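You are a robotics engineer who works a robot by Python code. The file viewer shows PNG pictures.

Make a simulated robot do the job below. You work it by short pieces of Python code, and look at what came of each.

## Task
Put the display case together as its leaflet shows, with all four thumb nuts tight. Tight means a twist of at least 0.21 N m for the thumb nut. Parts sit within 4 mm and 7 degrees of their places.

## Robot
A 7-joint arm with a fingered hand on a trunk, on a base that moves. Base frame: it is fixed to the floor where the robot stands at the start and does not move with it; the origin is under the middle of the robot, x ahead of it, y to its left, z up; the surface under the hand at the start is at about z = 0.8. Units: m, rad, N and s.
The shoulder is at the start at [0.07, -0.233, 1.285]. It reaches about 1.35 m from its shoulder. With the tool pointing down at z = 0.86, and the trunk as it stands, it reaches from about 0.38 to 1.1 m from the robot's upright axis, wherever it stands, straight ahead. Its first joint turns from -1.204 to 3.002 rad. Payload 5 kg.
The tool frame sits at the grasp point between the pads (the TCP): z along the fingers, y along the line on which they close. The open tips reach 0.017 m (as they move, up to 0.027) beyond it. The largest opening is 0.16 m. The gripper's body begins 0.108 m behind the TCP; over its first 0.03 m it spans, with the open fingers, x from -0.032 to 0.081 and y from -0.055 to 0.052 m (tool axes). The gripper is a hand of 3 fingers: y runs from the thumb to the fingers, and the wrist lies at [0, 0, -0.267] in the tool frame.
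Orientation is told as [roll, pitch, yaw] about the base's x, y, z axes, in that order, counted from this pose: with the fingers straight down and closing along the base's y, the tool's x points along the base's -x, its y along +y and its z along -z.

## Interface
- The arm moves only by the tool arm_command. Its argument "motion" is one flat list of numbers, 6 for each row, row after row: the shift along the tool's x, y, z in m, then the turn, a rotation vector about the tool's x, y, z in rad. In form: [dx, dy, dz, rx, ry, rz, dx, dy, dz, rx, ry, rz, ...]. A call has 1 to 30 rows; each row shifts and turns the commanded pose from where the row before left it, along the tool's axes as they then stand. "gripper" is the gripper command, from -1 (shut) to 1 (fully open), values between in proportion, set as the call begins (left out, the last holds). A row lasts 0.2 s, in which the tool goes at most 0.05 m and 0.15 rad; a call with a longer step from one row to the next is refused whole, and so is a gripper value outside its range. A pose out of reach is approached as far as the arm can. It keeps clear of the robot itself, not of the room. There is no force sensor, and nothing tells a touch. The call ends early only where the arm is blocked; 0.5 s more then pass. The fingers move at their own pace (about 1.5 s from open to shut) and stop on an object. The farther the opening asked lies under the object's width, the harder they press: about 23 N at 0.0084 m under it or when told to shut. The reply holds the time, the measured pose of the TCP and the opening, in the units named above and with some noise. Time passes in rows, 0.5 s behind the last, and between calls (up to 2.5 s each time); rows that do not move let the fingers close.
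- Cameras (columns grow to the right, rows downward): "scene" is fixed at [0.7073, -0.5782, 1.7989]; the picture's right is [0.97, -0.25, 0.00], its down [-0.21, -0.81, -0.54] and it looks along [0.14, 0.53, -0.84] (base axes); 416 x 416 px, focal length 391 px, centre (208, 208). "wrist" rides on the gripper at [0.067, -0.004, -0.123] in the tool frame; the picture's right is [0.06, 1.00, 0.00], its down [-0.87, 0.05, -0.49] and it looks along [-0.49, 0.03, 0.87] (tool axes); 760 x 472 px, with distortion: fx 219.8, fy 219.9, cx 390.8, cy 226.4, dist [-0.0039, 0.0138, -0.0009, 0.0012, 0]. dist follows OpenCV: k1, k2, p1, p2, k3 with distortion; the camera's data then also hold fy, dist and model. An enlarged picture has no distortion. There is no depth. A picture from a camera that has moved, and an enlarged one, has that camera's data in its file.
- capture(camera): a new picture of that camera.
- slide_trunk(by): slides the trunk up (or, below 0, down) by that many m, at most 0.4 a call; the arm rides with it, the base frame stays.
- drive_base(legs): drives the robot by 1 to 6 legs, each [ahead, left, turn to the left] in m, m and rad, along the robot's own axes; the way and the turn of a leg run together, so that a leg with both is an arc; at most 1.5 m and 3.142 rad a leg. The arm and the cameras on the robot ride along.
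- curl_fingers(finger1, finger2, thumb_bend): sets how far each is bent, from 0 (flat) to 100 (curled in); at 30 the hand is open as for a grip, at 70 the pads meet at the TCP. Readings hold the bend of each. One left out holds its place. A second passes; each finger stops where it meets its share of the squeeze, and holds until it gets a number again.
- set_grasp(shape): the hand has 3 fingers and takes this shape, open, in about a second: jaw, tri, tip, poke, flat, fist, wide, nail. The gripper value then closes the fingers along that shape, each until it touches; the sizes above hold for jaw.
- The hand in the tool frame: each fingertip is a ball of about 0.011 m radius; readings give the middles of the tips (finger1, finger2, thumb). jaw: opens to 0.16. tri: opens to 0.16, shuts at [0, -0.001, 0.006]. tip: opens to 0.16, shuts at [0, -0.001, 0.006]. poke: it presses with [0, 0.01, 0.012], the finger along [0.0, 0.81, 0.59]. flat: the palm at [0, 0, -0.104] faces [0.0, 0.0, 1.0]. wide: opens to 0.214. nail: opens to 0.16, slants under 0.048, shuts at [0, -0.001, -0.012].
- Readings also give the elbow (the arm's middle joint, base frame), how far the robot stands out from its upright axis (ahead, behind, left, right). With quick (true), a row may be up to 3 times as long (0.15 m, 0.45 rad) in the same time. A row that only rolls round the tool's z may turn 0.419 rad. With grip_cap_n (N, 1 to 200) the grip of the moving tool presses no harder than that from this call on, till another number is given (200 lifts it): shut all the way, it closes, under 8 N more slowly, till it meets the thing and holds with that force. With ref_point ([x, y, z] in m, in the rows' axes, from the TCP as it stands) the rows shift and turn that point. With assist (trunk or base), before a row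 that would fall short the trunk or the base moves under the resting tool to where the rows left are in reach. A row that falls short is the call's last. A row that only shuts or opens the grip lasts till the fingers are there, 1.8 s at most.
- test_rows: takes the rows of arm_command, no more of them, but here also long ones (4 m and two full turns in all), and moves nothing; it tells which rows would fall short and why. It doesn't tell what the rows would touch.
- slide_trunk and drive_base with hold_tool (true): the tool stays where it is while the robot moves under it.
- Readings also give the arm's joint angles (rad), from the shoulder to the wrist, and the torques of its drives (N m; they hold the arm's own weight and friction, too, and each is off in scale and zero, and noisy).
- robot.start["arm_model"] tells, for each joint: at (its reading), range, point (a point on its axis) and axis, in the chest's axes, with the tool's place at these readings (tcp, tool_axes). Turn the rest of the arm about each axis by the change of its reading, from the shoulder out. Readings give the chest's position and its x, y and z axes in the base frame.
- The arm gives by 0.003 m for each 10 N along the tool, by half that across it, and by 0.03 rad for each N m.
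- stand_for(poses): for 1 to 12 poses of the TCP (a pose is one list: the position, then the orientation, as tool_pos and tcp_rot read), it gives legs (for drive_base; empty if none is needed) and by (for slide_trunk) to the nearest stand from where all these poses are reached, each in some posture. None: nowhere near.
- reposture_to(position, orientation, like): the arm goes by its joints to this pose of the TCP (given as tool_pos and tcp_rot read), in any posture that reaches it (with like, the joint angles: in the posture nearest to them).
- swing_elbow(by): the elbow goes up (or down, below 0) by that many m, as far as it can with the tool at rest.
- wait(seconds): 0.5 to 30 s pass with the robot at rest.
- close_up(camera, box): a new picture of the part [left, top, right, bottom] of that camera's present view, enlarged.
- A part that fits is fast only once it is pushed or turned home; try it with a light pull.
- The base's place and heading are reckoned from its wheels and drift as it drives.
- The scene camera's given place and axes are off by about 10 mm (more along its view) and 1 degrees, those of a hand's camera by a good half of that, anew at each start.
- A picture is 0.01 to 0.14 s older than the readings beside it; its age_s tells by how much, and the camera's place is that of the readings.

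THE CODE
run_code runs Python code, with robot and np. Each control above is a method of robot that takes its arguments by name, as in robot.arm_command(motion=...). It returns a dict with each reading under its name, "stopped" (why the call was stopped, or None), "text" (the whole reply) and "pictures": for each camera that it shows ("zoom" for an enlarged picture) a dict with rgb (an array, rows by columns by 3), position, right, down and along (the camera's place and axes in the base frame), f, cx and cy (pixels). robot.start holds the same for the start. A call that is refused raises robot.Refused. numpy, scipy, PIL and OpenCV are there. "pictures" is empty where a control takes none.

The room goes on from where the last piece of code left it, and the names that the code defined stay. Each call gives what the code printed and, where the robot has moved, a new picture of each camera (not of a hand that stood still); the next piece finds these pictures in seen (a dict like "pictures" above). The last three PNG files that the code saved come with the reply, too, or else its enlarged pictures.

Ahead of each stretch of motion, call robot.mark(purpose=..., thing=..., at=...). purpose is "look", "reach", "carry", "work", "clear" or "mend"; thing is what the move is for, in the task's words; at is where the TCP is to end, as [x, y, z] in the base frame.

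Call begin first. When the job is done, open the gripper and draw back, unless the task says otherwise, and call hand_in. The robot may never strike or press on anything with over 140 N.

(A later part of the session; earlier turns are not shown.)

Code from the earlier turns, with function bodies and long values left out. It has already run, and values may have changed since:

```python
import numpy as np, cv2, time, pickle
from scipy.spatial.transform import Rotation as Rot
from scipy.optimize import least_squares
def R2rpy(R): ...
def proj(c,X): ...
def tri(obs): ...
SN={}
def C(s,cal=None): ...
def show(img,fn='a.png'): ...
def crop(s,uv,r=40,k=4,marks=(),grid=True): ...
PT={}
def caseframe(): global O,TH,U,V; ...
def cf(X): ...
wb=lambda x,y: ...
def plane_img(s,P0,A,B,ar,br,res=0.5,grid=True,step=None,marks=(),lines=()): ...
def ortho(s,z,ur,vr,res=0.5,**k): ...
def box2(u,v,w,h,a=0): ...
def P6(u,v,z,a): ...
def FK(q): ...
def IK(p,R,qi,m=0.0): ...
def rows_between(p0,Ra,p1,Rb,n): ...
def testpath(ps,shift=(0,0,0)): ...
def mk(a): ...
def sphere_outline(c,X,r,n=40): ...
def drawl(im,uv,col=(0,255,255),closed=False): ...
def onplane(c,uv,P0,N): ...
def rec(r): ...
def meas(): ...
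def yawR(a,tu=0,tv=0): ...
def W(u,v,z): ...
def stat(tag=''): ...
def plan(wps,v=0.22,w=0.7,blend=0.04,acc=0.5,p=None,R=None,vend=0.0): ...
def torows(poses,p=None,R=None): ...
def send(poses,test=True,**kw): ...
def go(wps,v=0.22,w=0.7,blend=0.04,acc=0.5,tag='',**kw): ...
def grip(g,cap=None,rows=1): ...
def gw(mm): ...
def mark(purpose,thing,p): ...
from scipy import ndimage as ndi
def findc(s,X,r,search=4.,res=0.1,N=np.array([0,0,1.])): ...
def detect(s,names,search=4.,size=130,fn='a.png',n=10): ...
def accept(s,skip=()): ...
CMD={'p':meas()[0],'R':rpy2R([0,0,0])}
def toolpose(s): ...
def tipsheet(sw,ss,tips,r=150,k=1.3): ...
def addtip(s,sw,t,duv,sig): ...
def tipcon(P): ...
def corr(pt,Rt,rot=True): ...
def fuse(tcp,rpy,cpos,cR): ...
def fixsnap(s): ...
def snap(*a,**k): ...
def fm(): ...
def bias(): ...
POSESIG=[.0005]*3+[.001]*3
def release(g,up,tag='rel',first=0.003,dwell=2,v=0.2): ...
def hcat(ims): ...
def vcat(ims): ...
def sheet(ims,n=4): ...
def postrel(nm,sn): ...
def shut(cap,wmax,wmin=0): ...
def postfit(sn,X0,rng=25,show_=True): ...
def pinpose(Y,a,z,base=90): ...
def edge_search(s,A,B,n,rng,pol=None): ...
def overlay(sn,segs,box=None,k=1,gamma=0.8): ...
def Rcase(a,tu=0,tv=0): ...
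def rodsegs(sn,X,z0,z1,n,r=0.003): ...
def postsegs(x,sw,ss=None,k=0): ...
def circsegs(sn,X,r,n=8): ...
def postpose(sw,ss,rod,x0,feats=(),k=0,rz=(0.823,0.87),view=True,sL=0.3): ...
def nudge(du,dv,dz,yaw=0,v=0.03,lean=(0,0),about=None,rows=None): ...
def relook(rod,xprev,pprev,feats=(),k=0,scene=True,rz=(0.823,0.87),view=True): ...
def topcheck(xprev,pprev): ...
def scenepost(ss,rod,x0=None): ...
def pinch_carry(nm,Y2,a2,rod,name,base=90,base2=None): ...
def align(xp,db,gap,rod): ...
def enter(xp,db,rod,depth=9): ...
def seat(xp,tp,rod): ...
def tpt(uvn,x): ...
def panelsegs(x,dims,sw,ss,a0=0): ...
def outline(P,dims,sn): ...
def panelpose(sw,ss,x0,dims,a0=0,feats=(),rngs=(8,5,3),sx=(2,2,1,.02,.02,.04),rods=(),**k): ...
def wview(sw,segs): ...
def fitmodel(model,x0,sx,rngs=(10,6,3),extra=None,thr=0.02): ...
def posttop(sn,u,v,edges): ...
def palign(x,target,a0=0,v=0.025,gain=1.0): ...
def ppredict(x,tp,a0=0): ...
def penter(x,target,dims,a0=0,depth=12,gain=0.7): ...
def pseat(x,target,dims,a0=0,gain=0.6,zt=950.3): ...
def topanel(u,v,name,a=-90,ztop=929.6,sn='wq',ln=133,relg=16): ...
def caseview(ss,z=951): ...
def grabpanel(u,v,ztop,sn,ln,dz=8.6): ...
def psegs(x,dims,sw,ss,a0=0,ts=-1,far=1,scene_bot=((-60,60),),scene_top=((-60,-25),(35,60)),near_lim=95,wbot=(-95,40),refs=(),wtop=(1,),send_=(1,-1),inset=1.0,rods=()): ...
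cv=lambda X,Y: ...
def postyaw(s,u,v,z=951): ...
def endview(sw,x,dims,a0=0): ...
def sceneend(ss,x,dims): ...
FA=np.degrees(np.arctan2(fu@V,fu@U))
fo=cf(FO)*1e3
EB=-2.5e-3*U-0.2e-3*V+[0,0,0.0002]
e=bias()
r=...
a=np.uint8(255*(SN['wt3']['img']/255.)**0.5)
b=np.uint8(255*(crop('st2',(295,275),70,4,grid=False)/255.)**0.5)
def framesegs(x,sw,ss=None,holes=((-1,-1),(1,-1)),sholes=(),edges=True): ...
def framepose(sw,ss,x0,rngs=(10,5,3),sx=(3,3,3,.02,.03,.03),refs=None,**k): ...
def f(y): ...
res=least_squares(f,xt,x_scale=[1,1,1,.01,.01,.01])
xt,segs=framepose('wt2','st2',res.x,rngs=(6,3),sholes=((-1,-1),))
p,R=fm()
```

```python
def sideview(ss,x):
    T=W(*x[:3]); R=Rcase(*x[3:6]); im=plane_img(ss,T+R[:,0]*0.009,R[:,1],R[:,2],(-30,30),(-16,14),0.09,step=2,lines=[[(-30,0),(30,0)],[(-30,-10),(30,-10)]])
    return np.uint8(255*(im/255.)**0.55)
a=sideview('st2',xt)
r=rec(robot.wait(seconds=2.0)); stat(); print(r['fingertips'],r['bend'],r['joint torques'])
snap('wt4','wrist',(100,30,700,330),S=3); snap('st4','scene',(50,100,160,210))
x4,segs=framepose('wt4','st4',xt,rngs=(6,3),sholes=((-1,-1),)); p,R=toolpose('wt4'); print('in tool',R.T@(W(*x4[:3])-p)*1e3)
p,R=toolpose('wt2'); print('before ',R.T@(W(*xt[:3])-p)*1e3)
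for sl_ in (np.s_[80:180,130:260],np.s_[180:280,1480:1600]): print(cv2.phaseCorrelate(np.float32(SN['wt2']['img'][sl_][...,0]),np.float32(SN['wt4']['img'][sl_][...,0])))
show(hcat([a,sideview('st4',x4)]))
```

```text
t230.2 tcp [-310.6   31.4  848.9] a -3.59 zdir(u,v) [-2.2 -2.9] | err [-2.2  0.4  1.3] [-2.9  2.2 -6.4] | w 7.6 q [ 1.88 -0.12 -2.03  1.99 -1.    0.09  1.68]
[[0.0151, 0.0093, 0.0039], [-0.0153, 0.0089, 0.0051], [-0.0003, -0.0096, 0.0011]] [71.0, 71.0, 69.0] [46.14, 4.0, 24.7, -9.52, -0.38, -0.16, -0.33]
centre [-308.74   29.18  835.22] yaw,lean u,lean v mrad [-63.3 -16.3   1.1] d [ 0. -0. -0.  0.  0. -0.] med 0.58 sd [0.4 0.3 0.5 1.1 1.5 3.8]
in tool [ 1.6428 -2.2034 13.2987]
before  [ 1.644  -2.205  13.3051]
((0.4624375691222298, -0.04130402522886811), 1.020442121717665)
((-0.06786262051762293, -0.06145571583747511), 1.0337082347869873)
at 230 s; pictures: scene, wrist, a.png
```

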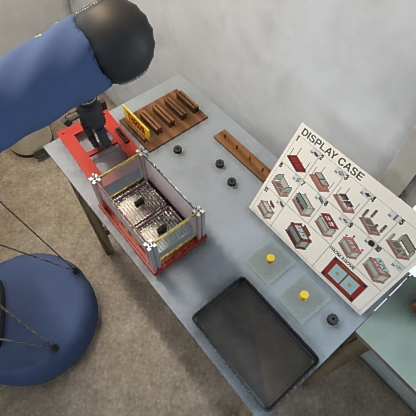

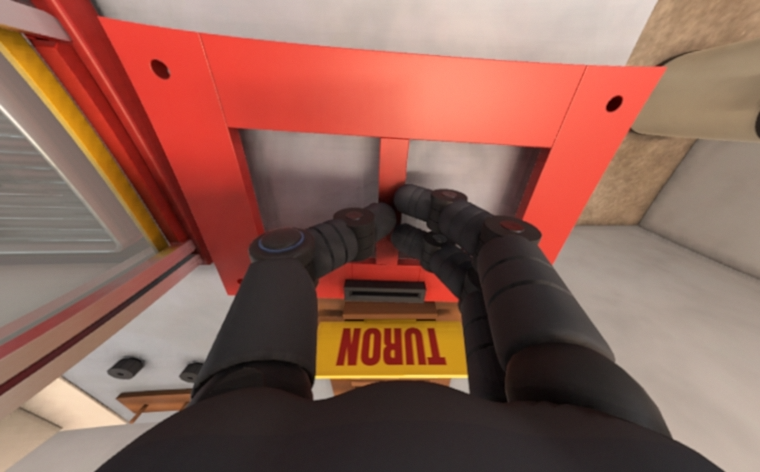

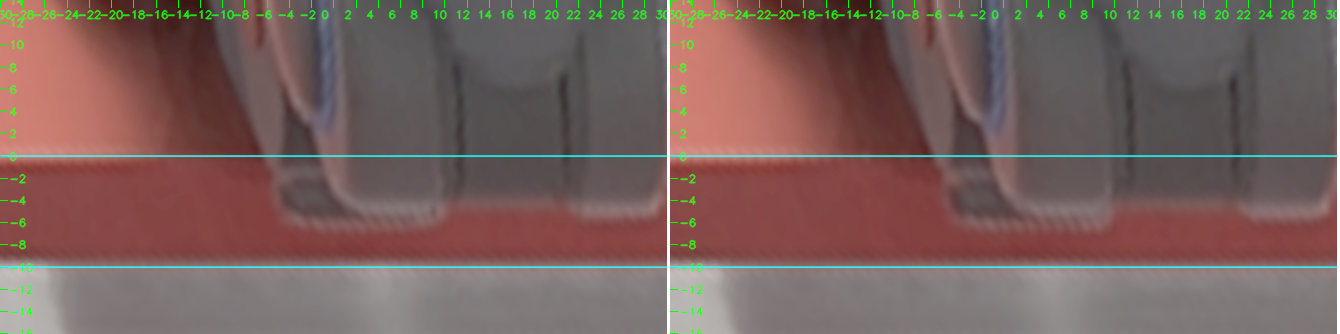

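```python
def objcmd(x,tp,target,Rt=None):
    """command pose that brings the held object (pose x at tool pose tp) to target"""
    Rt=Rcase(0) if Rt is None else Rt
    p,R=fm(); dR0=R@tp[1].T; T=p+dR0@(W(*x[:3])-tp[0]); Ro=dR0@Rcase(*x[3:6]); dR=Rt@Ro.T
    return CMD['p']+(W(*target)-T)+(dR-np.eye(3))@(p-T),dR@CMD['R']
def opredict(x,tp):
    p,R=fm(); dR=R@tp[1].T; T=cf(p+dR@(W(*x[:3])-tp[0]))*1e3; Rn=dR@Rcase(*x[3:6])
    return np.r_[T,np.arctan2(Rn[:,0]@V,Rn[:,0]@U),Rn[:,2]@U,Rn[:,2]@V]
xt=x4; tp=toolpose('wt4')
p1,R1=objcmd(xt,tp,(0,0,993)); p0=CMD['p']
r=go([(np.r_[p0[:2],p1[2]+0.012],None),(p1+[0,0,0.012],R1),(p1,None,0.03)],v=0.11,acc=0.15,blend=[0.015,0.008]); print(r['fingertips'])
x0=opredict(xt,tp); print(x0)
snap('wt5','wrist',(100,30,700,330),S=4); snap('st5','scene',(80,130,220,270))
xt,segs=framepose('wt5',None,x0,rngs=(14,7,3))
def framewire(x,sn):
    T=W(*x[:3]); R=Rcase(*x[3:6]); P=lambda a,b,z=0:T+R@np.array([a,b,z])*1e-3; S=[]
    c=[P(-141.5,-91.5),P(141.5,-91.5),P(141.5,91.5),P(-141.5,91.5)]
    S+=[(sn,c[i],c[(i+1)%4],1) for i in range(4)]
    for i in(-1,1):
        for j in (-1,1):
            for t in np.arange(12)*np.pi/6: S.append((sn,P(125*i+4.1*np.cos(t-.15),75*j+4.1*np.sin(t-.15)),P(125*i+4.1*np.cos(t+.15),75*j+4.1*np.sin(t+.15)),1))
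    return S
show(overlay('wt5',segs,k=0.4),'b.png'); show(overlay('st5',framewire(xt,'st5')),'a.png')
```

```text
t236.4 tcp [  -1.4   -0.4 1007.6] a 0.08 zdir(u,v) [-16.  -0.] | err [-1.9 -2.   2.2] [-0.2 -0.3 -5.7] | w 7.6 q [ 2.14  0.48 -2.1   2.2  -1.08  0.28  1.21]
[[0.0151, 0.0093, 0.0039], [-0.0153, 0.0089, 0.0051], [-0.0003, -0.0096, 0.0011]]
[  1.2096  -1.8577 993.97    -0.      -0.0043  -0.0019]
centre [  1.24  -1.85 993.86] yaw,lean u,lean v mrad [-0.5 -2.8 -1.4] d [ 0.  0. -0. -0. -0. -0.] med 0.70 sd [0.5 0.5 0.5 1.1 1.3 3. ]
at 236 s; pictures: scene, wrist, b.png, a.png
```

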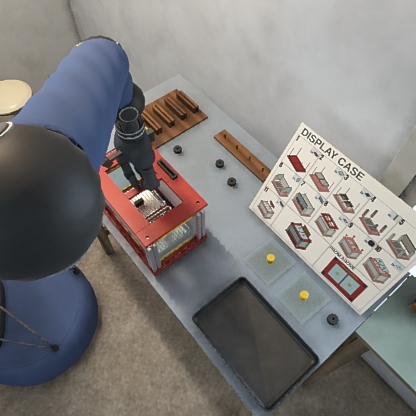

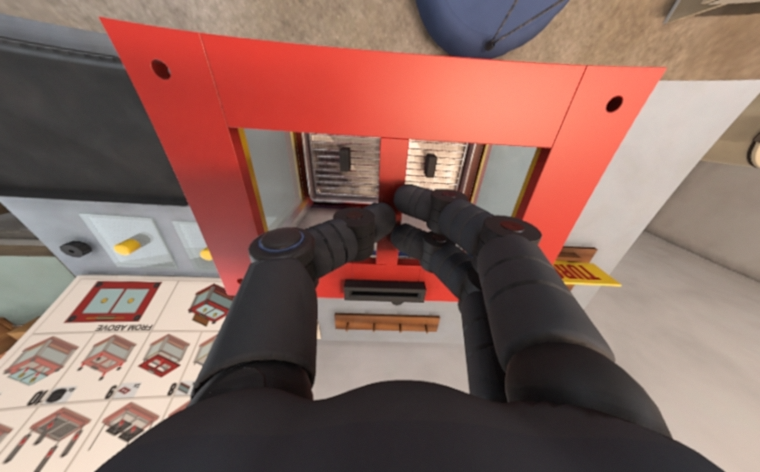

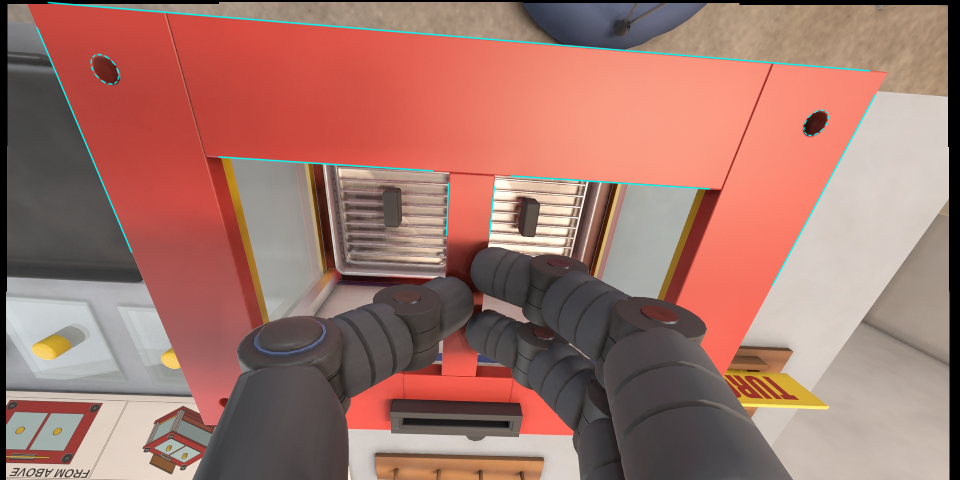

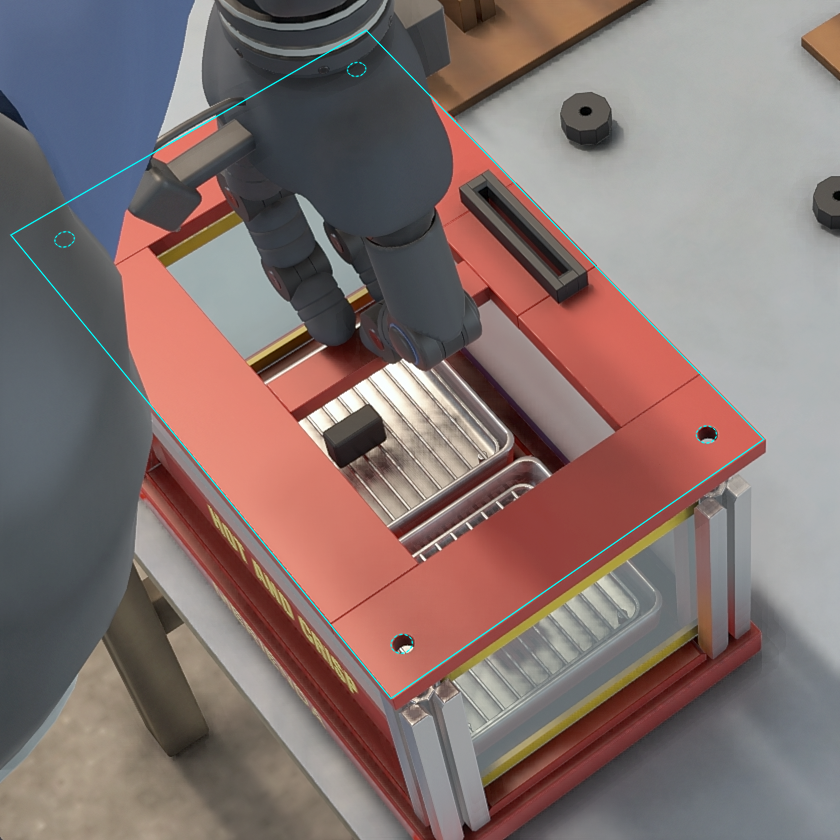

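```python
_fs=framesegs
def framesegs(x,sw,ss=None,sedges=False,**k):
    S=_fs(x,sw,ss,**k)
    if sedges:
        T=W(*x[:3]); R=Rcase(*x[3:6]); P=lambda a,b,z=0:T+R@np.array([a,b,z])*1e-3
        S+=[(ss,P(-30,91.5),P(135,91.5),10),(ss,P(141.3,-85),P(141.3,85),8),(ss,P(100,-88),P(100,-54),3),(ss,P(100,54),P(100,88),3)]
    return S
KF=dict(sholes=((1,-1),(1,1)),sedges=True)
xt,segs=framepose('wt5','st5',xt,rngs=(4,3),**KF); tp=toolpose('wt5')
p1,R1=objcmd(xt,tp,(0,0,986.0))
r=go([(p1,R1)],v=0.02,acc=0.1)
x0=opredict(xt,tp); print(x0)
snap('wt6','wrist',(100,30,700,330),S=4); snap('st6','scene',(110,150,220,260))
xt,segs=framepose('wt6','st6',x0,rngs=(6,3),**KF); tp=toolpose('wt6')
show(overlay('st6',segs,k=0.9),'a.png')
```

```text
centre [  1.65  -1.38 993.93] yaw,lean u,lean v mrad [-0.5 -2.6 -1.9] d [-0.4  0.4  0.2 -0.4 -0.  -0. ] med 0.56 sd [0.2 0.2 0.4 0.9 1.3 2.2]
 t237.5 tcp [ -4.    1.9 999.4] a 0.08 zdir(u,v) [-18.  -2.] | err [-3.2 -1.6  1.9] [-0.7 -0.9 -6.3] | w 7.6 q [ 2.13  0.48 -2.1   2.19 -1.08  0.26  1.21]
[ -1.6021   0.3575 985.7202  -0.0013  -0.001   -0.0013]
centre [ -1.06   0.3  985.48] yaw,lean u,lean v mrad [-1.5 -0.8 -1.8] d [-0.5 -0.2  0.1 -0.  -0.1  0. ] med 0.61 sd [0.3 0.2 0.4 0.9 1.3 2.3]
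at 238 s; pictures: scene, wrist, a.png
```

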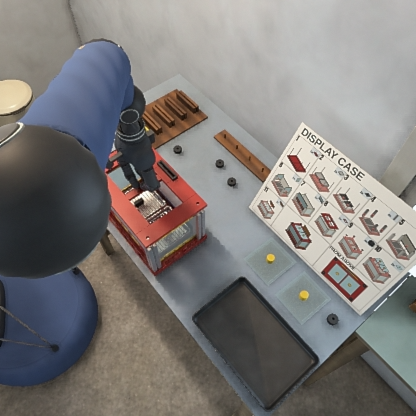

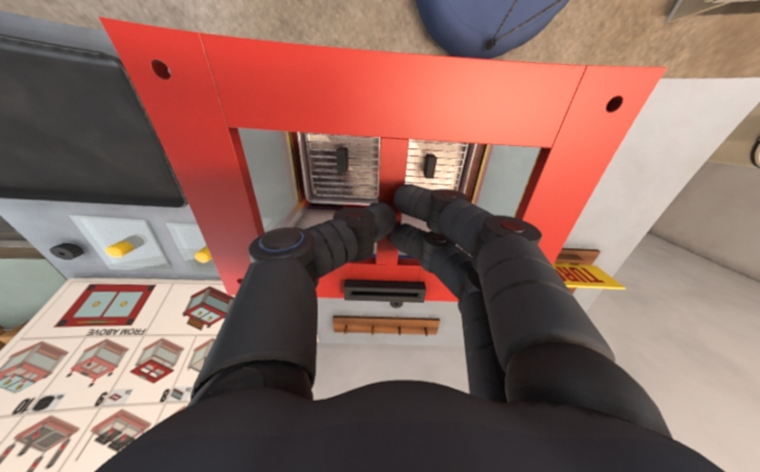

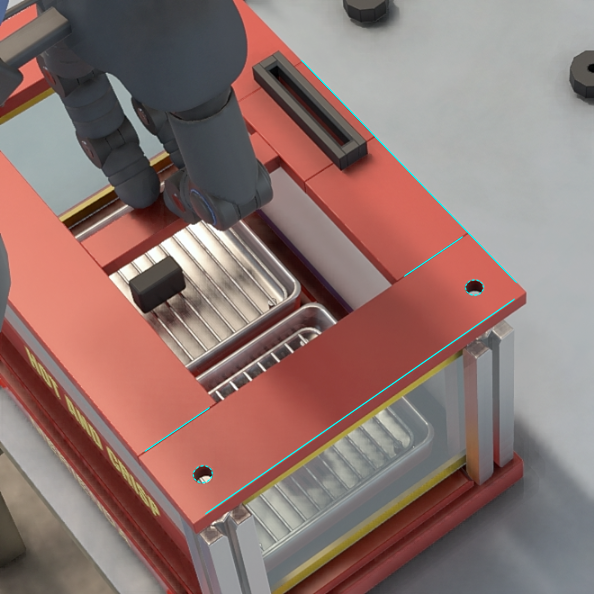

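```python
p1,R1=objcmd(xt,tp,(-0.2,0.1,xt[2]))
poses=[(p1,R1)]*2+plan([(p1-[0,0,0.0115],None)],v=0.015,acc=0.1,p=p1,R=R1); r=send(poses); stat(); print(r['joint torques'],r['fingertips'])
x0=opredict(xt,tp); print(x0)
snap('wt7','wrist',(100,30,700,330),S=4); snap('st7','scene',(110,150,220,260))
xt,segs=framepose('wt7','st7',x0,rngs=(10,5,3),**KF); tp=toolpose('wt7')
show(hcat([overlay('st7',segs,k=0.8),vcat([crop('wt7',proj(C('wt7'),W(u,-75,xt[2])),65,2,grid=False) for u in(-125,125)])]),'a.png')
```

```text
t239.2 tcp [ -2.2   2.7 987.5] a 0.08 zdir(u,v) [-16.  -0.] | err [-2.8 -0.6  1.7] [ 3.1 -3.6 -7.7] | w 7.7 q [ 2.11  0.48 -2.1   2.19 -1.07  0.24  1.2 ]
[45.24, -3.82, 24.52, -11.68, -0.17, -0.3, -0.23] [[0.0151, 0.0093, 0.0039], [-0.0153, 0.0089, 0.0051], [-0.0003, -0.0096, 0.0011]]
[  0.1921   0.5781 973.9526  -0.0009  -0.0009  -0.0024]
centre [  0.83   0.81 973.7 ] yaw,lean u,lean v mrad [-0.9 -1.5 -2.7] d [-0.6  0.   0.3 -0.  -0.2  0. ] med 0.59 sd [0.2 0.2 0.4 0.9 1.4 2.3]
at 239 s; pictures: scene, wrist, a.png
```

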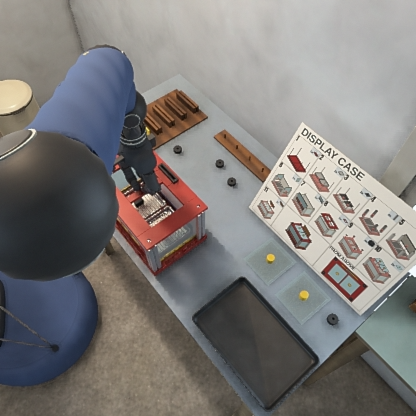

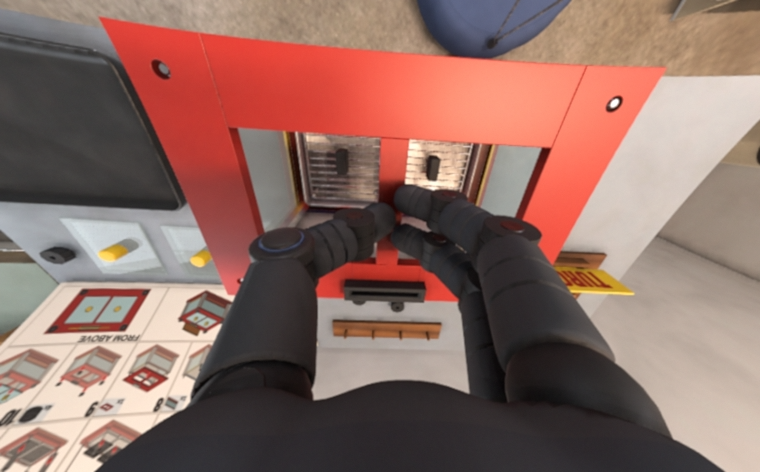

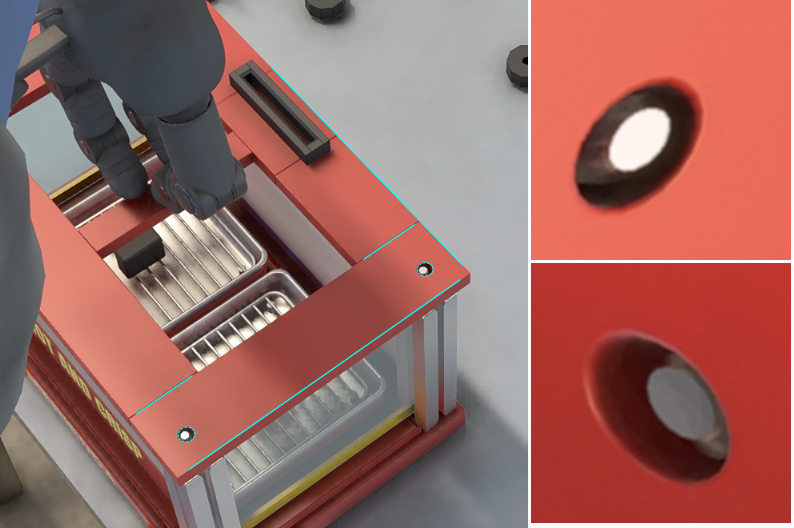

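```python
p1,R1=objcmd(xt,tp,(0.2,0.1,959.3))
r=go([(p1,R1)],v=0.02,acc=0.1); print(r['joint torques'],r['fingertips']); print(opredict(xt,tp))
def nutfit(sn,X0,search=5,view=True,Rn=None):
    s=SN[sn]; Y,im,q,d=findc(s,X0,3.25,search)
    I=plane_img(s,Y,U,V,(-22,22),(-22,22),0.1,grid=False); g=cv2.GaussianBlur(np.log(I.astype(np.float32)+12),(0,0),1.5)
    gx=cv2.Sobel(g,cv2.CV_32F,1,0); gy=-cv2.Sobel(g,cv2.CV_32F,0,1); t=np.linspace(-3.5,3.5,9); best=(0,)
    for ap in (np.arange(12.5,16.6,0.25) if Rn is None else [Rn]):
      for a in np.arange(-18,18,1.0):
        an=np.radians(a+36*np.arange(10)); n=np.c_[np.cos(an),np.sin(an)]; tt=np.c_[-n[:,1],n[:,0]]
        P=ap*n[:,None]+t[None,:,None]*tt[:,None]; co=[220-P[...,1]*10,220+P[...,0]*10]
        m=sum((ndi.map_coordinates(gx[...,c],co,order=1)*n[:,:1]+ndi.map_coordinates(gy[...,c],co,order=1)*n[:,1:])**2 for c in range(3))
        S=(m**0.25).sum()
        if S>best[0]: best=(S,a,ap)
    _,a,ap=best; an=np.radians(a+18+36*np.arange(11)); rr=ap/np.cos(np.pi/10)
    im=plane_img(s,Y,U,V,(-26,26),(-26,26),0.18,grid=False,lines=[list(zip(rr*np.cos(an),rr*np.sin(an))),[(3.25*np.cos(k),3.25*np.sin(k)) for k in np.linspace(0,6.29,20)]])
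    return Y,a,ap,np.uint8(255*(im/255.)**0.6)
ims=[]
for n,s in (('n1','w1'),('n2','w2'),('n3','w2'),('n4','s0')):
    Y,a,ap,im=nutfit(s,PT[n],2); print(n,np.round(cf(PT[n])*1e3,1),'flat normal',a,'apothem',ap); ims.append(im)
show(hcat(ims))
```

```text
t240.4 tcp [ -1.8   1.5 974.5] a 0.37 zdir(u,v) [-22.   -4.1] | err [-2.4 -1.3  3.4] [ 1.7  1.1 -3.4] | w 7.9 q [ 2.09  0.47 -2.12  2.18 -1.06  0.23  1.19]
[41.59, -4.14, 20.41, -10.17, -0.26, -0.19, -0.34] [[0.0151, 0.0093, 0.0039], [-0.0153, 0.0089, 0.0051], [-0.0003, -0.0096, 0.0011]]
[  0.1418   0.322  961.5434   0.0059   0.0045   0.0019]
n1 [-164.9  220.9  816. ] flat normal 4.0 apothem 13.25
n2 [-34.4 289.7 816. ] flat normal -3.0 apothem 13.25
n3 [ 42.8 272.3 816. ] flat normal 15.0 apothem 13.25
n4 [523.4 189.  816.1] flat normal 16.0 apothem 13.0
at 240 s; pictures: scene, wrist, a.png
```

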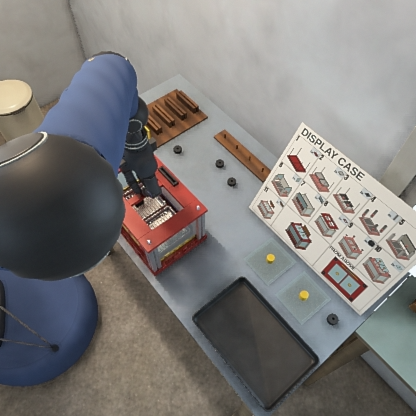

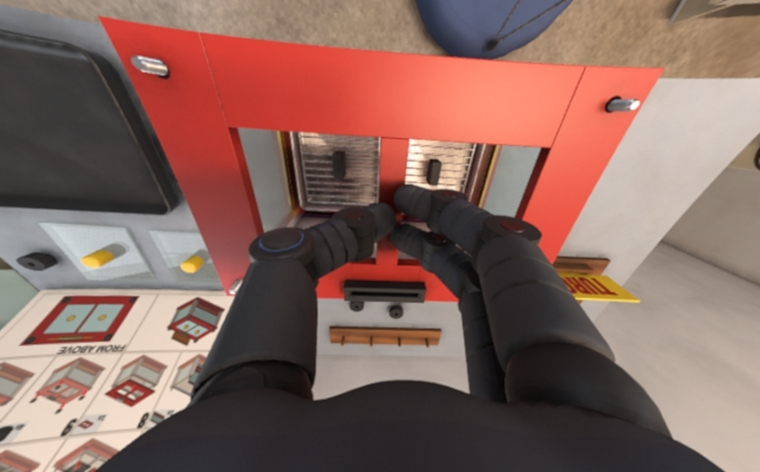

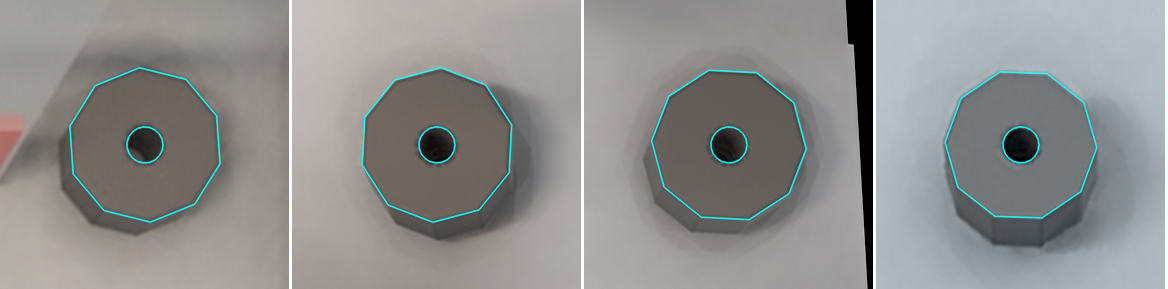

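```python
mark('clear','top frame',CMD['p']+[0,0,0.05])
release(gw(40),0.03,first=0.001,dwell=3,v=0.1)
NY=0.0028
def tonut(nm,a,name,first=None):
    Rt=yawR(a); pt=PT[nm]-Rt[:,1]*NY; pt[2]=0.8175; mark('reach',name,pt); p0=CMD['p']
    r=go([(np.r_[p0[:2],1.02],None),(np.r_[(pt-EB)[:2],1.02],Rt),(pt-EB+[0,0,0.032],None,0.18)],v=0.24,w=0.73,blend=[0.015,0.04],gripper=gw(38),grip_cap_n=7.5)
    sw='w%d'%(len(SN)+100); snap(sw,'wrist',(335,150,461,250),S=5)
    Y,an,ap,im=nutfit(sw,PT[nm],Rn=13.25); p,R=fm(); print(np.round(cf(Y)*1e3,1),an,'in tool',np.round(R.T@(Y-p)*1e3,1)); show(im); return Y
Yn=tonut('n1',112,'first thumb nut')
snap('s12','scene',(80,130,220,280))
FX,segs=None,None
def scene_frame(ss,x0):
    def model(x):
        T=W(*x[:3]); R=Rcase(*x[3:6]); P=lambda a,b,z=0:T+R@np.array([a,b,z])*1e-3
        S=[(ss,P(-135,91.5),P(135,91.5),14),(ss,P(141.3,-85),P(141.3,85),8),(ss,P(-141.5,-85),P(-141.5,85),8),(ss,P(-135,-91.3),P(135,-91.3),14)]
        for i in(-1,1): S+=[(ss,P(100*i,-88),P(100*i,-54),3),(ss,P(100*i,54),P(100*i,88),3)]
        S+=[(ss,P(-95,50),P(-15,50),4),(ss,P(15,50),P(95,50),4),(ss,P(-100,-45),P(-100,45),4),(ss,P(9,-45),P(9,45),4)]
        return S
    x,sd,m=fitmodel(model,x0,[1,1,0.7,.01,.001,.001],rngs=(5,3)); print('frame',np.round(x[:3],2),np.round(x[3:]*1e3,1),m); return x,model(x)
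FX,segs=scene_frame('s12',np.array([0,0,960.7,0,0,0]))
show(overlay('s12',segs,k=0.9),'b.png'); detect('s12',['rFL','rBL','rFR','rBR'],2,fn='c.png',size=100)
```

```text
rel t242.0 tcp [  -2.1    2.2 1003.4] a 0.37 zdir(u,v) [-22.   -4.1] | err [-2.7 -0.6  2.3] [ 1.7  1.1 -3.4] | w 40.1 q [ 2.13  0.48 -2.09  2.18 -1.08  0.28  1.19]
 t246.3 tcp [-164.8  225.8  851.5] a 111.86 zdir(u,v) [-0.9 -0.4] | err [-1.4  2.1  2.2] [-0.4  0.9 -2.4] | w 37.8 q [ 1.94 -0.07 -2.27  1.61 -0.83  0.34 -0.72]
[-165.3  220.8  816. ] 4.0 in tool [-2.1  3.5 35.7]
frame [  0.87  -0.39 961.61] [ 4.   0.2 -0.2] 0.5128900768910546
at 246 s; pictures: scene, wrist, a.png, b.png, c.png
```

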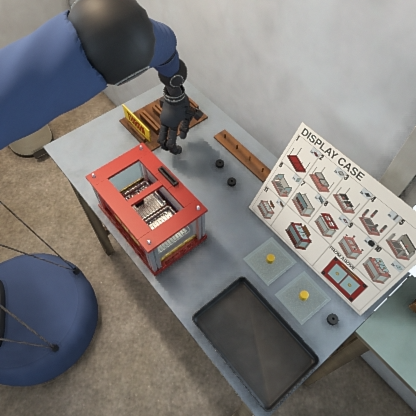

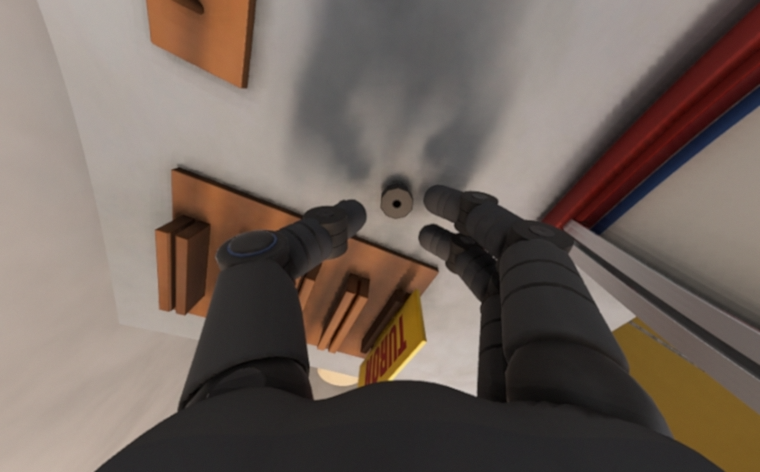

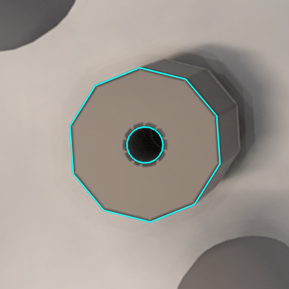

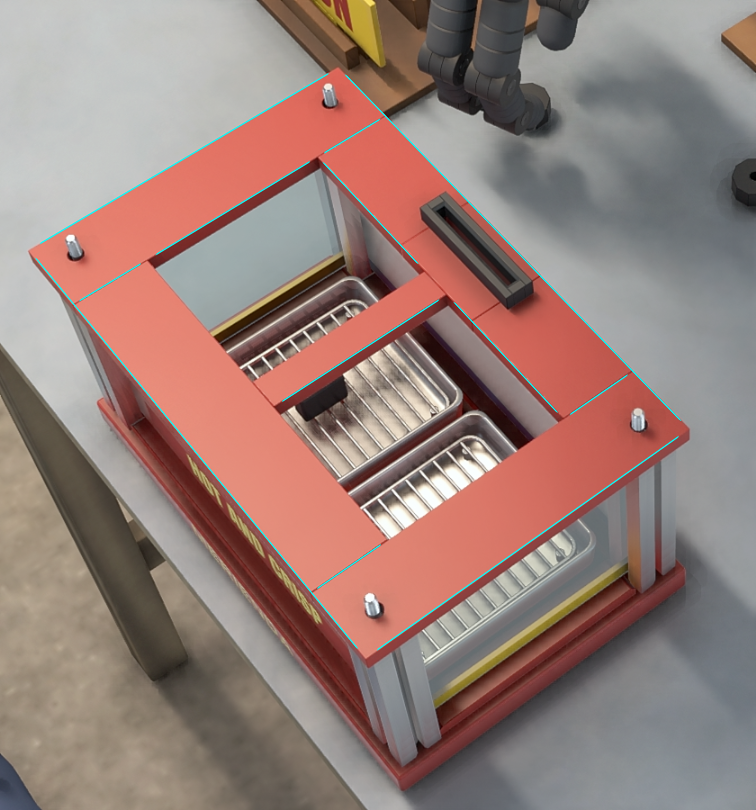

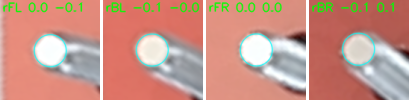

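```python
def nutgrab(Y,z=0.8178):
    p,R=fm(); pt=Y-R[:,1]*NY; pt[2]=z
    r=go([(CMD['p']+pt-p,None)],v=0.07)
    r=grip(gw(8),cap=7.5,rows=6)
    if r['gripper_width']>0.024: r=grip(gw(8),rows=3)
    sw='w%d'%(len(SN)+100); snap(sw,'wrist',(335,165,461,265),S=5)
    Y2,an,ap,im=nutfit(sw,Y,Rn=13.25); p,R=fm(); x=R.T@(Y2-p); print(np.round(cf(Y2)*1e3,1),an,'in tool',np.round(x*1e3,1)); show(hcat([im,np.uint8(255*(SN[sw]['img'][::2,::2]/255.)**0.6)])); return x
NX=nutgrab(Yn)
```

```text
t247.3 tcp [-166.5  223.2  817.4] a 111.86 zdir(u,v) [-0.2 -2.2] | err [-1.2  1.1  2.1] [-2.2  0.2 -2.4] | w 37.7 q [ 1.87 -0.06 -2.24  1.58 -0.89  0.28 -0.75]
grip t248.7 tcp [-166.3  223.5  816.9] a 111.75 zdir(u,v) [0.2 2.2] | err [-1.1  1.4  1.6] [ 2.2 -0.2 -4.4] | w 20.2 q [ 1.86 -0.06 -2.24  1.58 -0.89  0.28 -0.75]
  tips [[14.8, 20.7, 6.2], [-14.8, 17.1, 5.3], [0.2, -19.8, 3.7]] [65.0, 67.0, 65.0]
[-164.   219.6  816. ] 7.0 in tool [1.3 4.4 1.6]
at 249 s; pictures: scene, wrist, a.png
```

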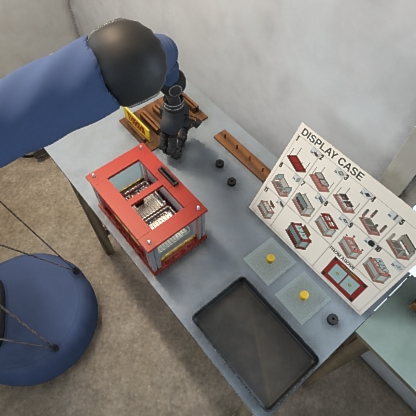

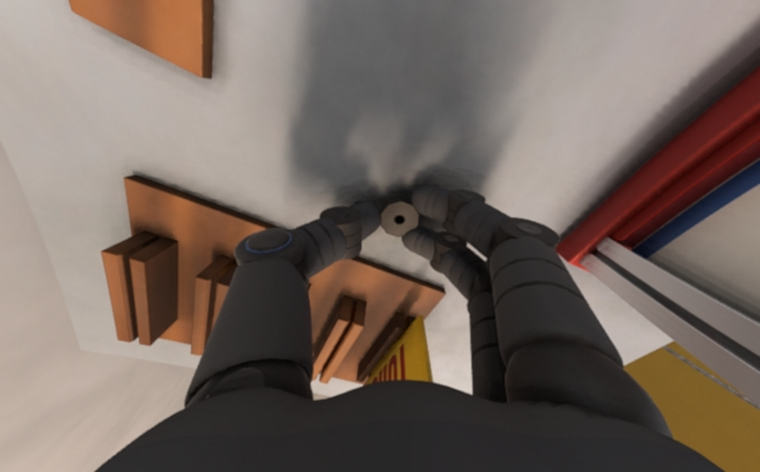

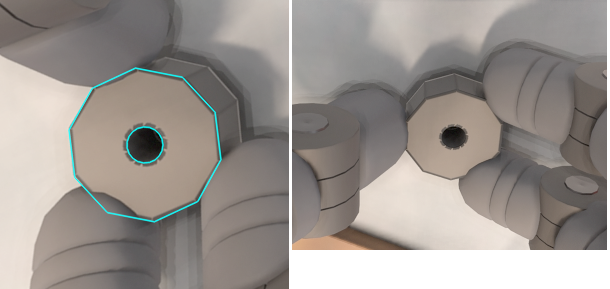

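```python
def framerefs(sw,i,j,FXp=None):
    x=FX; T=W(*x[:3]); R=Rcase(*x[3:6]); P=lambda a,b,z=0:T+R@np.array([a*i,b*j,z])*1e-3
    return [(sw,P(a,91.5),P(a+10,91.5),2) for a in range(30,140,10)]+[(sw,P(141.5,b),P(141.5,b+10),2) for b in range(-20,90,10)]+[(sw,P(100,b),P(100,b+10),2) for b in (54,65,78)]
def handmask(sw,uv):
    """True where the hand (dark) is near in the picture"""
    im=SN[sw]['img']; h,w=im.shape[:2]; u,v=int(uv[0]),int(uv[1])
    if not(12<u<w-12 and 12<v<h-12): return True
    return False
def nutsegs(sn,x):
    T=W(*x[:3]); R=Rcase(*x[3:6]); P=lambda a,b,z=0:T+R@np.array([a,b,z])*1e-3; S=[]
    for k in range(10):
        t=np.radians(36*k); n=np.array([np.cos(t),np.sin(t)]); tt=np.array([-n[1],n[0]])
        S.append((sn,P(*(13.25*n-3*tt)),P(*(13.25*n+3*tt)),3))
    for t in np.arange(10)*np.pi/5: S.append((sn,P(3.27*np.cos(t-.15),3.27*np.sin(t-.15)),P(3.27*np.cos(t+.15),3.27*np.sin(t+.15)),1))
    return S
def visible_red(segs):
    out=[]
    for sn,A,B,n in segs:
        c=C(sn); im=SN[sn]['img']; h,w=im.shape[:2]; ok=True
        for X in (A,B):
            uv=proj(c,X); u,v=int(uv[0]),int(uv[1])
            if not(16<u<w-16 and 16<v<h-16): ok=False; break
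            pa=im[v-14:v+15,u-14:u+15].astype(float); red=(pa[...,0]>1.45*pa[...,1])&(pa[...,0]>70)
            if red.mean()<0.25: ok=False
        if ok: out.append((sn,A,B,n))
    return out
CORN={'rFL':(-1,-1),'rBL':(-1,1),'rFR':(1,-1),'rBR':(1,1)}
def nutlook(rod,NX,scene=True,view=True):
    sw='w%d'%(len(SN)+100); snap(sw,'wrist',(270,100,520,300),S=5); p,R=fm()
    X=p+R@NX; Y,an,ap,im=nutfit(sw,X,3,Rn=13.25)
    refs=visible_red(framerefs(sw,*CORN[rod])); ss=None
    if scene:
        ss='s%d'%(len(SN)+100); uv=proj(C('s0'),Y)/6; snap(ss,'scene',(uv[0]-34,uv[1]-34,uv[0]+35,uv[1]+35))
    def model(x):
        SN[sw]['d']=x[6:12]; return nutsegs(sw,x)+refs
    x,sd,m=fitmodel(model,np.r_[cf(Y)*1e3,np.radians(an),0,0,np.zeros(6)],np.r_[1.5,1.5,0.7,.05,.03,.03,POSESIG],rngs=(8,4,3))
    segs=model(x); db=x[:3]-cf(PT[rod])*1e3-[0,0,16]
    print('nut top',np.round(x[:3],2),'flat %.1f'%np.degrees(x[3]),'lean',np.round(x[4:6]*1e3),'d',np.round(x[6:]*1e3,1),'| bottom-rod',np.round(db,2),'nref',len(refs))
    if view:
        ims=[overlay(sw,segs,k=0.55,gamma=0.65)]
        if ss: uv=proj(C(ss),Y); ims.append(overlay(ss,nutsegs(ss,x),(uv[0]-90,uv[1]-90,uv[0]+90,uv[1]+90),3,gamma=0.65))
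        show(hcat(ims))
    return x[:6],db,toolpose(sw)
def nutcarry(rod,NX,a,name,via=None):
    p,R=fm(); a0=np.degrees(R2rpy(CMD['R'])[2]-TH); a0=(a0-a+180)%360+a-180 if via is None else via
    Rt=yawR(a); pt=PT[rod]+[0,0,0.016+0.007]-Rt@NX; mark('carry',name,pt-[0,0,0.008]); p0=CMD['p']
    r=go([(p0+[0,0,0.05],None,0.12),(np.r_[p0[:2],pt[2]+0.016],yawR(a0+(a-a0)*0.4)),(pt-EB+[0,0,0.016],Rt),(pt-EB,None,0.05)],v=0.22,w=0.73,blend=[0,0.025,0.008]); print(r['fingertips'])
FX=np.array([0.75,-0.3,961.3,0.004,0,0])
nutcarry('rBL',NX,200,'first thumb nut')
xn,db,tp=nutlook('rBL',NX)
```

```text
t252.2 tcp [-127.    72.2  998.6] a -160.01 zdir(u,v) [-0.9 -0.3] | err [-0.7 -0.3  1.5] [-0.3  0.9 -0.1] | w 17.3 q [ 2.28  0.11 -2.25  2.06 -0.75  0.38 -2.07]
[[0.0158, 0.021, 0.0064], [-0.0148, 0.0171, 0.0053], [0.0005, -0.0204, 0.0051]]
nut top [-123.54   72.12  996.72] flat -14.3 lean [ 12. -32.] d [-0.4  1.1 -0.  -0.9 -0.1 -0.4] | bottom-rod [ 1.48 -2.87  8.  ] nref 6
at 252 s; pictures: scene, wrist, a.png
```

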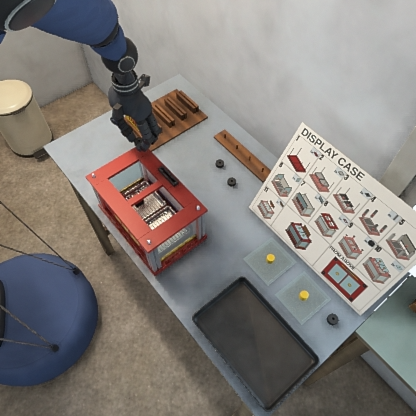

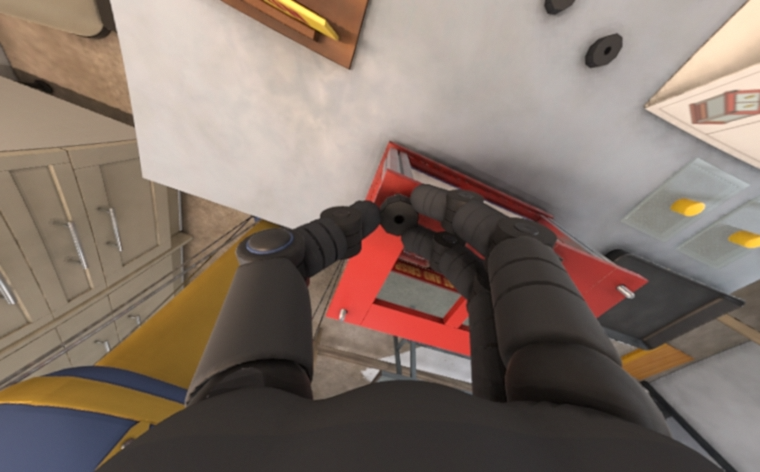

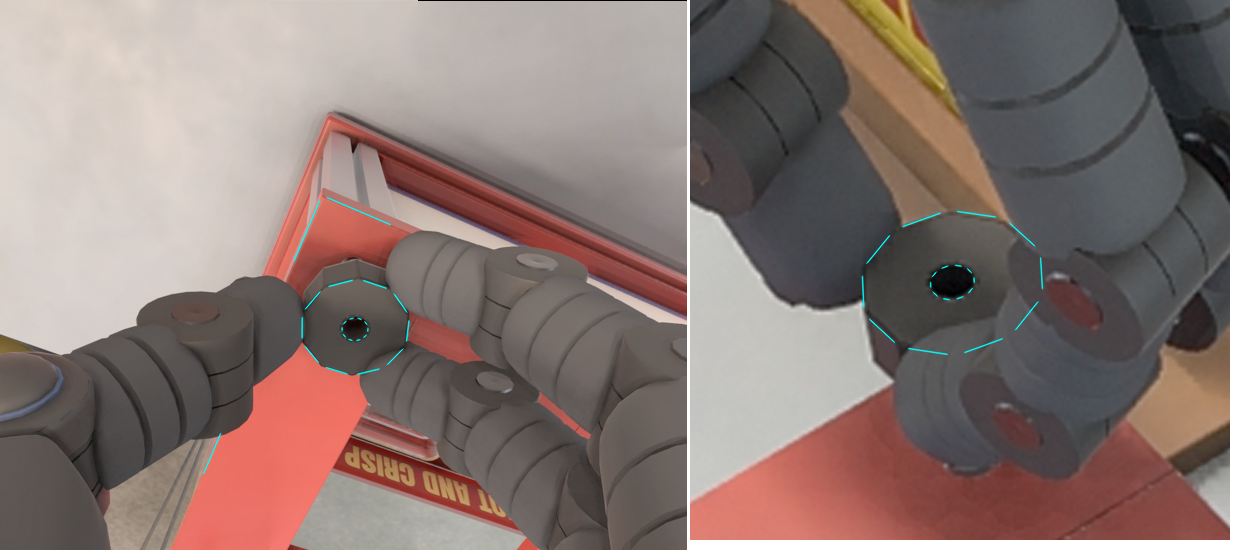

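```python
def nutsegs(sn,x,holeonly=False,bottom=True):
    T=W(*x[:3]); R=Rcase(*x[3:6]); P=lambda a,b,z=0:T+R@np.array([a,b,z])*1e-3; S=[]
    if not holeonly:
        for k in range(10):
            t=np.radians(36*k); n=np.array([np.cos(t),np.sin(t)]); tt=np.array([-n[1],n[0]])
            S.append((sn,P(*(13.25*n-3*tt)),P(*(13.25*n+3*tt)),3))
        if bottom:
            for k in NB:
                t=np.radians(36*k); n=np.array([np.cos(t),np.sin(t)]); tt=np.array([-n[1],n[0]])
                S.append((sn,P(*(13.25*n-3*tt),-16),P(*(13.25*n+3*tt),-16),3))
    for t in np.arange(10)*np.pi/5: S.append((sn,P(3.27*np.cos(t-.15),3.27*np.sin(t-.15)),P(3.27*np.cos(t+.15),3.27*np.sin(t+.15)),1))
    return S
def nutlook(rod,NX,scene=True,view=True,usescene=False,old=None):
    global NB
    if old: sw,ss=old
    else:
        sw='w%d'%(len(SN)+100); snap(sw,'wrist',(270,100,520,300),S=5); ss=None
    p,R=fm(); X=p+R@NX; SN[sw]['d']=np.zeros(6); Y,an,ap,im=nutfit(sw,X,3,Rn=13.25)
    refs=visible_red(framerefs(sw,*CORN[rod]))
    if scene and not old:
        ss='s%d'%(len(SN)+100); uv=proj(C('s0'),Y)/6; snap(ss,'scene',(uv[0]-34,uv[1]-34,uv[0]+35,uv[1]+35))
    ax=np.degrees(np.arctan2(R[:,0]@V,R[:,0]@U)); NB=[k for k in range(10) if abs((an+36*k-ax+180)%360-180)<40]
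    def model(x):
        SN[sw]['d']=x[6:12]; return nutsegs(sw,x)+refs+(nutsegs(ss,x,True) if usescene else [])
    x,sd,m=fitmodel(model,np.r_[cf(Y)*1e3,np.radians(an),0,0,np.zeros(6)],np.r_[1.5,1.5,0.7,.05,.04,.04,POSESIG],rngs=(8,4,3))
    segs=model(x); db=x[:3]-cf(PT[rod])*1e3-16*np.array([x[4],x[5],1])
    print('nut top',np.round(x[:3],2),'flat %.1f'%np.degrees(x[3]),'lean',np.round(x[4:6]*1e3),'sd',np.round(sd[4:6]*1e3),'d',np.round(x[6:]*1e3,1),'| bottom-rod',np.round(db,2),'nref',len(refs))
    if view:
        uv=proj(C(sw),Y); ims=[overlay(sw,segs,(uv[0]-260,uv[1]-300,uv[0]+260,uv[1]+200),k=0.8,gamma=0.65)]
        if ss: uv=proj(C(ss),Y); ims.append(overlay(ss,nutsegs(ss,x,bottom=False),(uv[0]-66,uv[1]-66,uv[0]+66,uv[1]+66),3,gamma=0.65))
        show(hcat(ims))
    return x[:6],db,toolpose(sw)
last=lambda cam:[n for n in SN if SN[n]['cam']==cam][-1]
xn,db,tp=nutlook('rBL',NX,old=(last('wrist'),last('scene')),usescene=True,view=False)
nudge(-db[0],-db[1],2.5-db[2],v=0.02)
xn,db,tp=nutlook('rBL',NX,usescene=True)
```

```text
nut top [-123.53   72.1   996.85] flat -14.4 lean [ 13. -17.] sd [15. 10.] d [-0.4  1.1 -0.4 -0.9 -0.1 -0.2] | bottom-rod [ 1.29 -2.63  8.13] nref 6
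 t253.1 tcp [-130.3   76.1  993.3] a -160.12 zdir(u,v) [-2.8 -1. ] | err [-2.8  0.9  1.8] [-1.   2.8 -2.1] | w 17.2 q [ 2.26  0.1  -2.26  2.05 -0.75  0.37 -2.07]
nut top [-125.71   76.01  991.37] flat -14.3 lean [ 15. -21.] sd [16. 10.] d [ 0.2  1.4 -0.4 -1.   0.3 -0.1] | bottom-rod [-0.93  1.35  2.65] nref 7
at 253 s; pictures: scene, wrist, a.png
```

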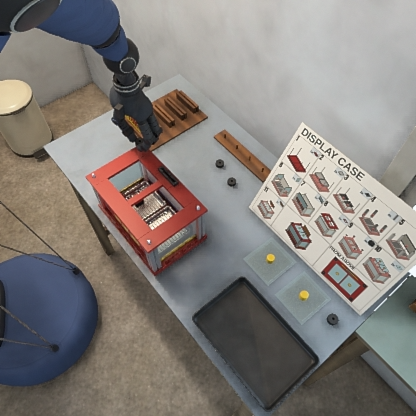

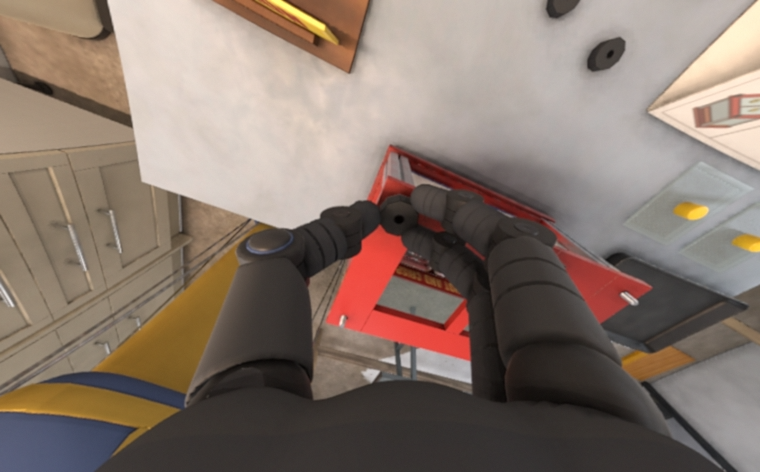

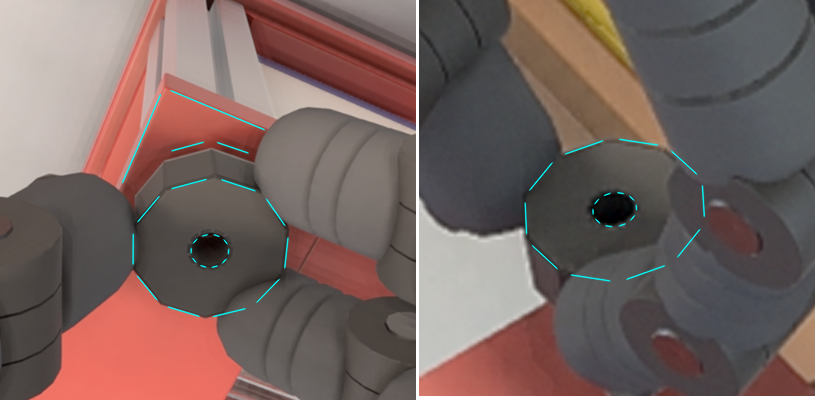

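```python
wl=[n for n in SN if SN[n]['cam']=='wrist'][-6:]; print(wl,[np.round(cf(SN[n]['tcp'])*1e3) for n in wl])
def nutside(sn,X,an,lean=(0,0)):
    d=C(sn)['pos']-X; ax=np.degrees(np.arctan2(d@V,d@U)); t=np.radians(an+36*np.round((ax-an)/36)); R=Rcase(t,*lean)
    im=plane_img(sn,X+R[:,0]*0.01325,R[:,1],R[:,2],(-12,12),(-20,4),0.09,step=2,lines=[[(-4.3,0),(4.3,0)],[(-4.3,-16),(4.3,-16)]])
    return np.uint8(255*(im/255.)**0.5)
wg=wl[-3]
show(hcat([nutside('s0',PT['n4'],16),nutside('w10',PT['n3'],15),nutside(wg,W(-164,219.6,816),7),nutside(wl[-1],W(*xn[:3]),np.degrees(xn[3]))]))
```

```text
['wt6', 'wt7', 'w206', 'w208', 'w209', 'w211'] [array([ -4.,   2., 999.]), array([ -2.,   2., 987.]), array([-165.,  225.,  852.]), array([-167.,  223.,  818.]), array([-127.,   71.,  999.]), array([-130.,   75.,  993.])]
at 253 s; pictures: a.png
```

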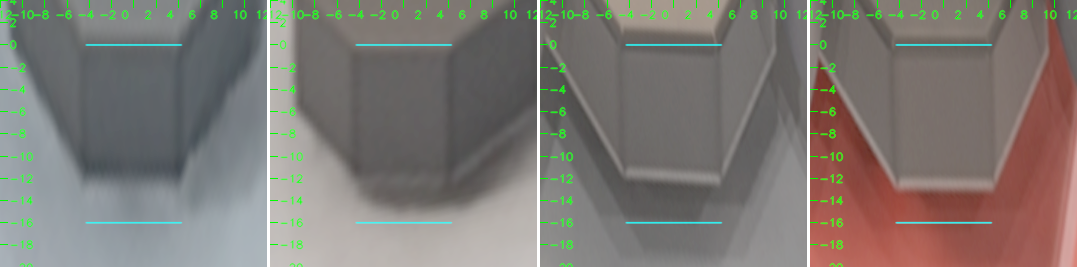

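```python
_ns=nutsegs
def nutsegs(sn,x,holeonly=False,bottom=True):
    S=_ns(sn,x,holeonly,False)
    if bottom and not holeonly:
        T=W(*x[:3]); R=Rcase(*x[3:6]); P=lambda a,b,z=0:T+R@np.array([a,b,z])*1e-3
        for k in NB:
            t=np.radians(36*k); n=np.array([np.cos(t),np.sin(t)]); tt=np.array([-n[1],n[0]]); S.append((sn,P(*(13.1*n-3*tt),-13),P(*(13.1*n+3*tt),-13),3))
    return S
def nutdown(db,depth):
    p1=CMD['p']-(db[0]*U+db[1]*V)*1e-3
    poses=[(p1,CMD['R'])]*2+plan([(p1-[0,0,(db[2]+depth)*1e-3],None)],v=0.012,acc=0.1,p=p1); r=send(poses); stat('down'); print(r['joint torques'],r['fingertips'])
nutdown(np.array([-0.6,0.9,2.65]),4.5)
xn,db,tp=nutlook('rBL',NX,usescene=True); print('in tool',tp[1].T@(W(*xn[:3])-tp[0])*1e3)
```

```text
down t254.8 tcp [-129.4   74.3  987.2] a -160.12 zdir(u,v) [-0.9 -0.3] | err [-2.4  0.1  2.8] [-0.3  0.9 -2.1] | w 17.3 q [ 2.26  0.1  -2.26  2.05 -0.75  0.36 -2.07]
[44.1, 2.75, 17.18, -12.78, 0.48, 0.14, -0.34] [[0.0156, 0.0213, 0.0069], [-0.0149, 0.0166, 0.0051], [0.0005, -0.0204, 0.0051]]
nut top [-124.76   74.87  985.13] flat -14.1 lean [-14. -18.] sd [16. 10.] d [ 0.3  1.2 -0.4 -0.8  0.3 -0.1] | bottom-rod [ 0.48  0.17 -3.59] nref 5
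in tool [0.6611 4.4727 2.6699]
at 255 s; pictures: scene, wrist, a.png
```

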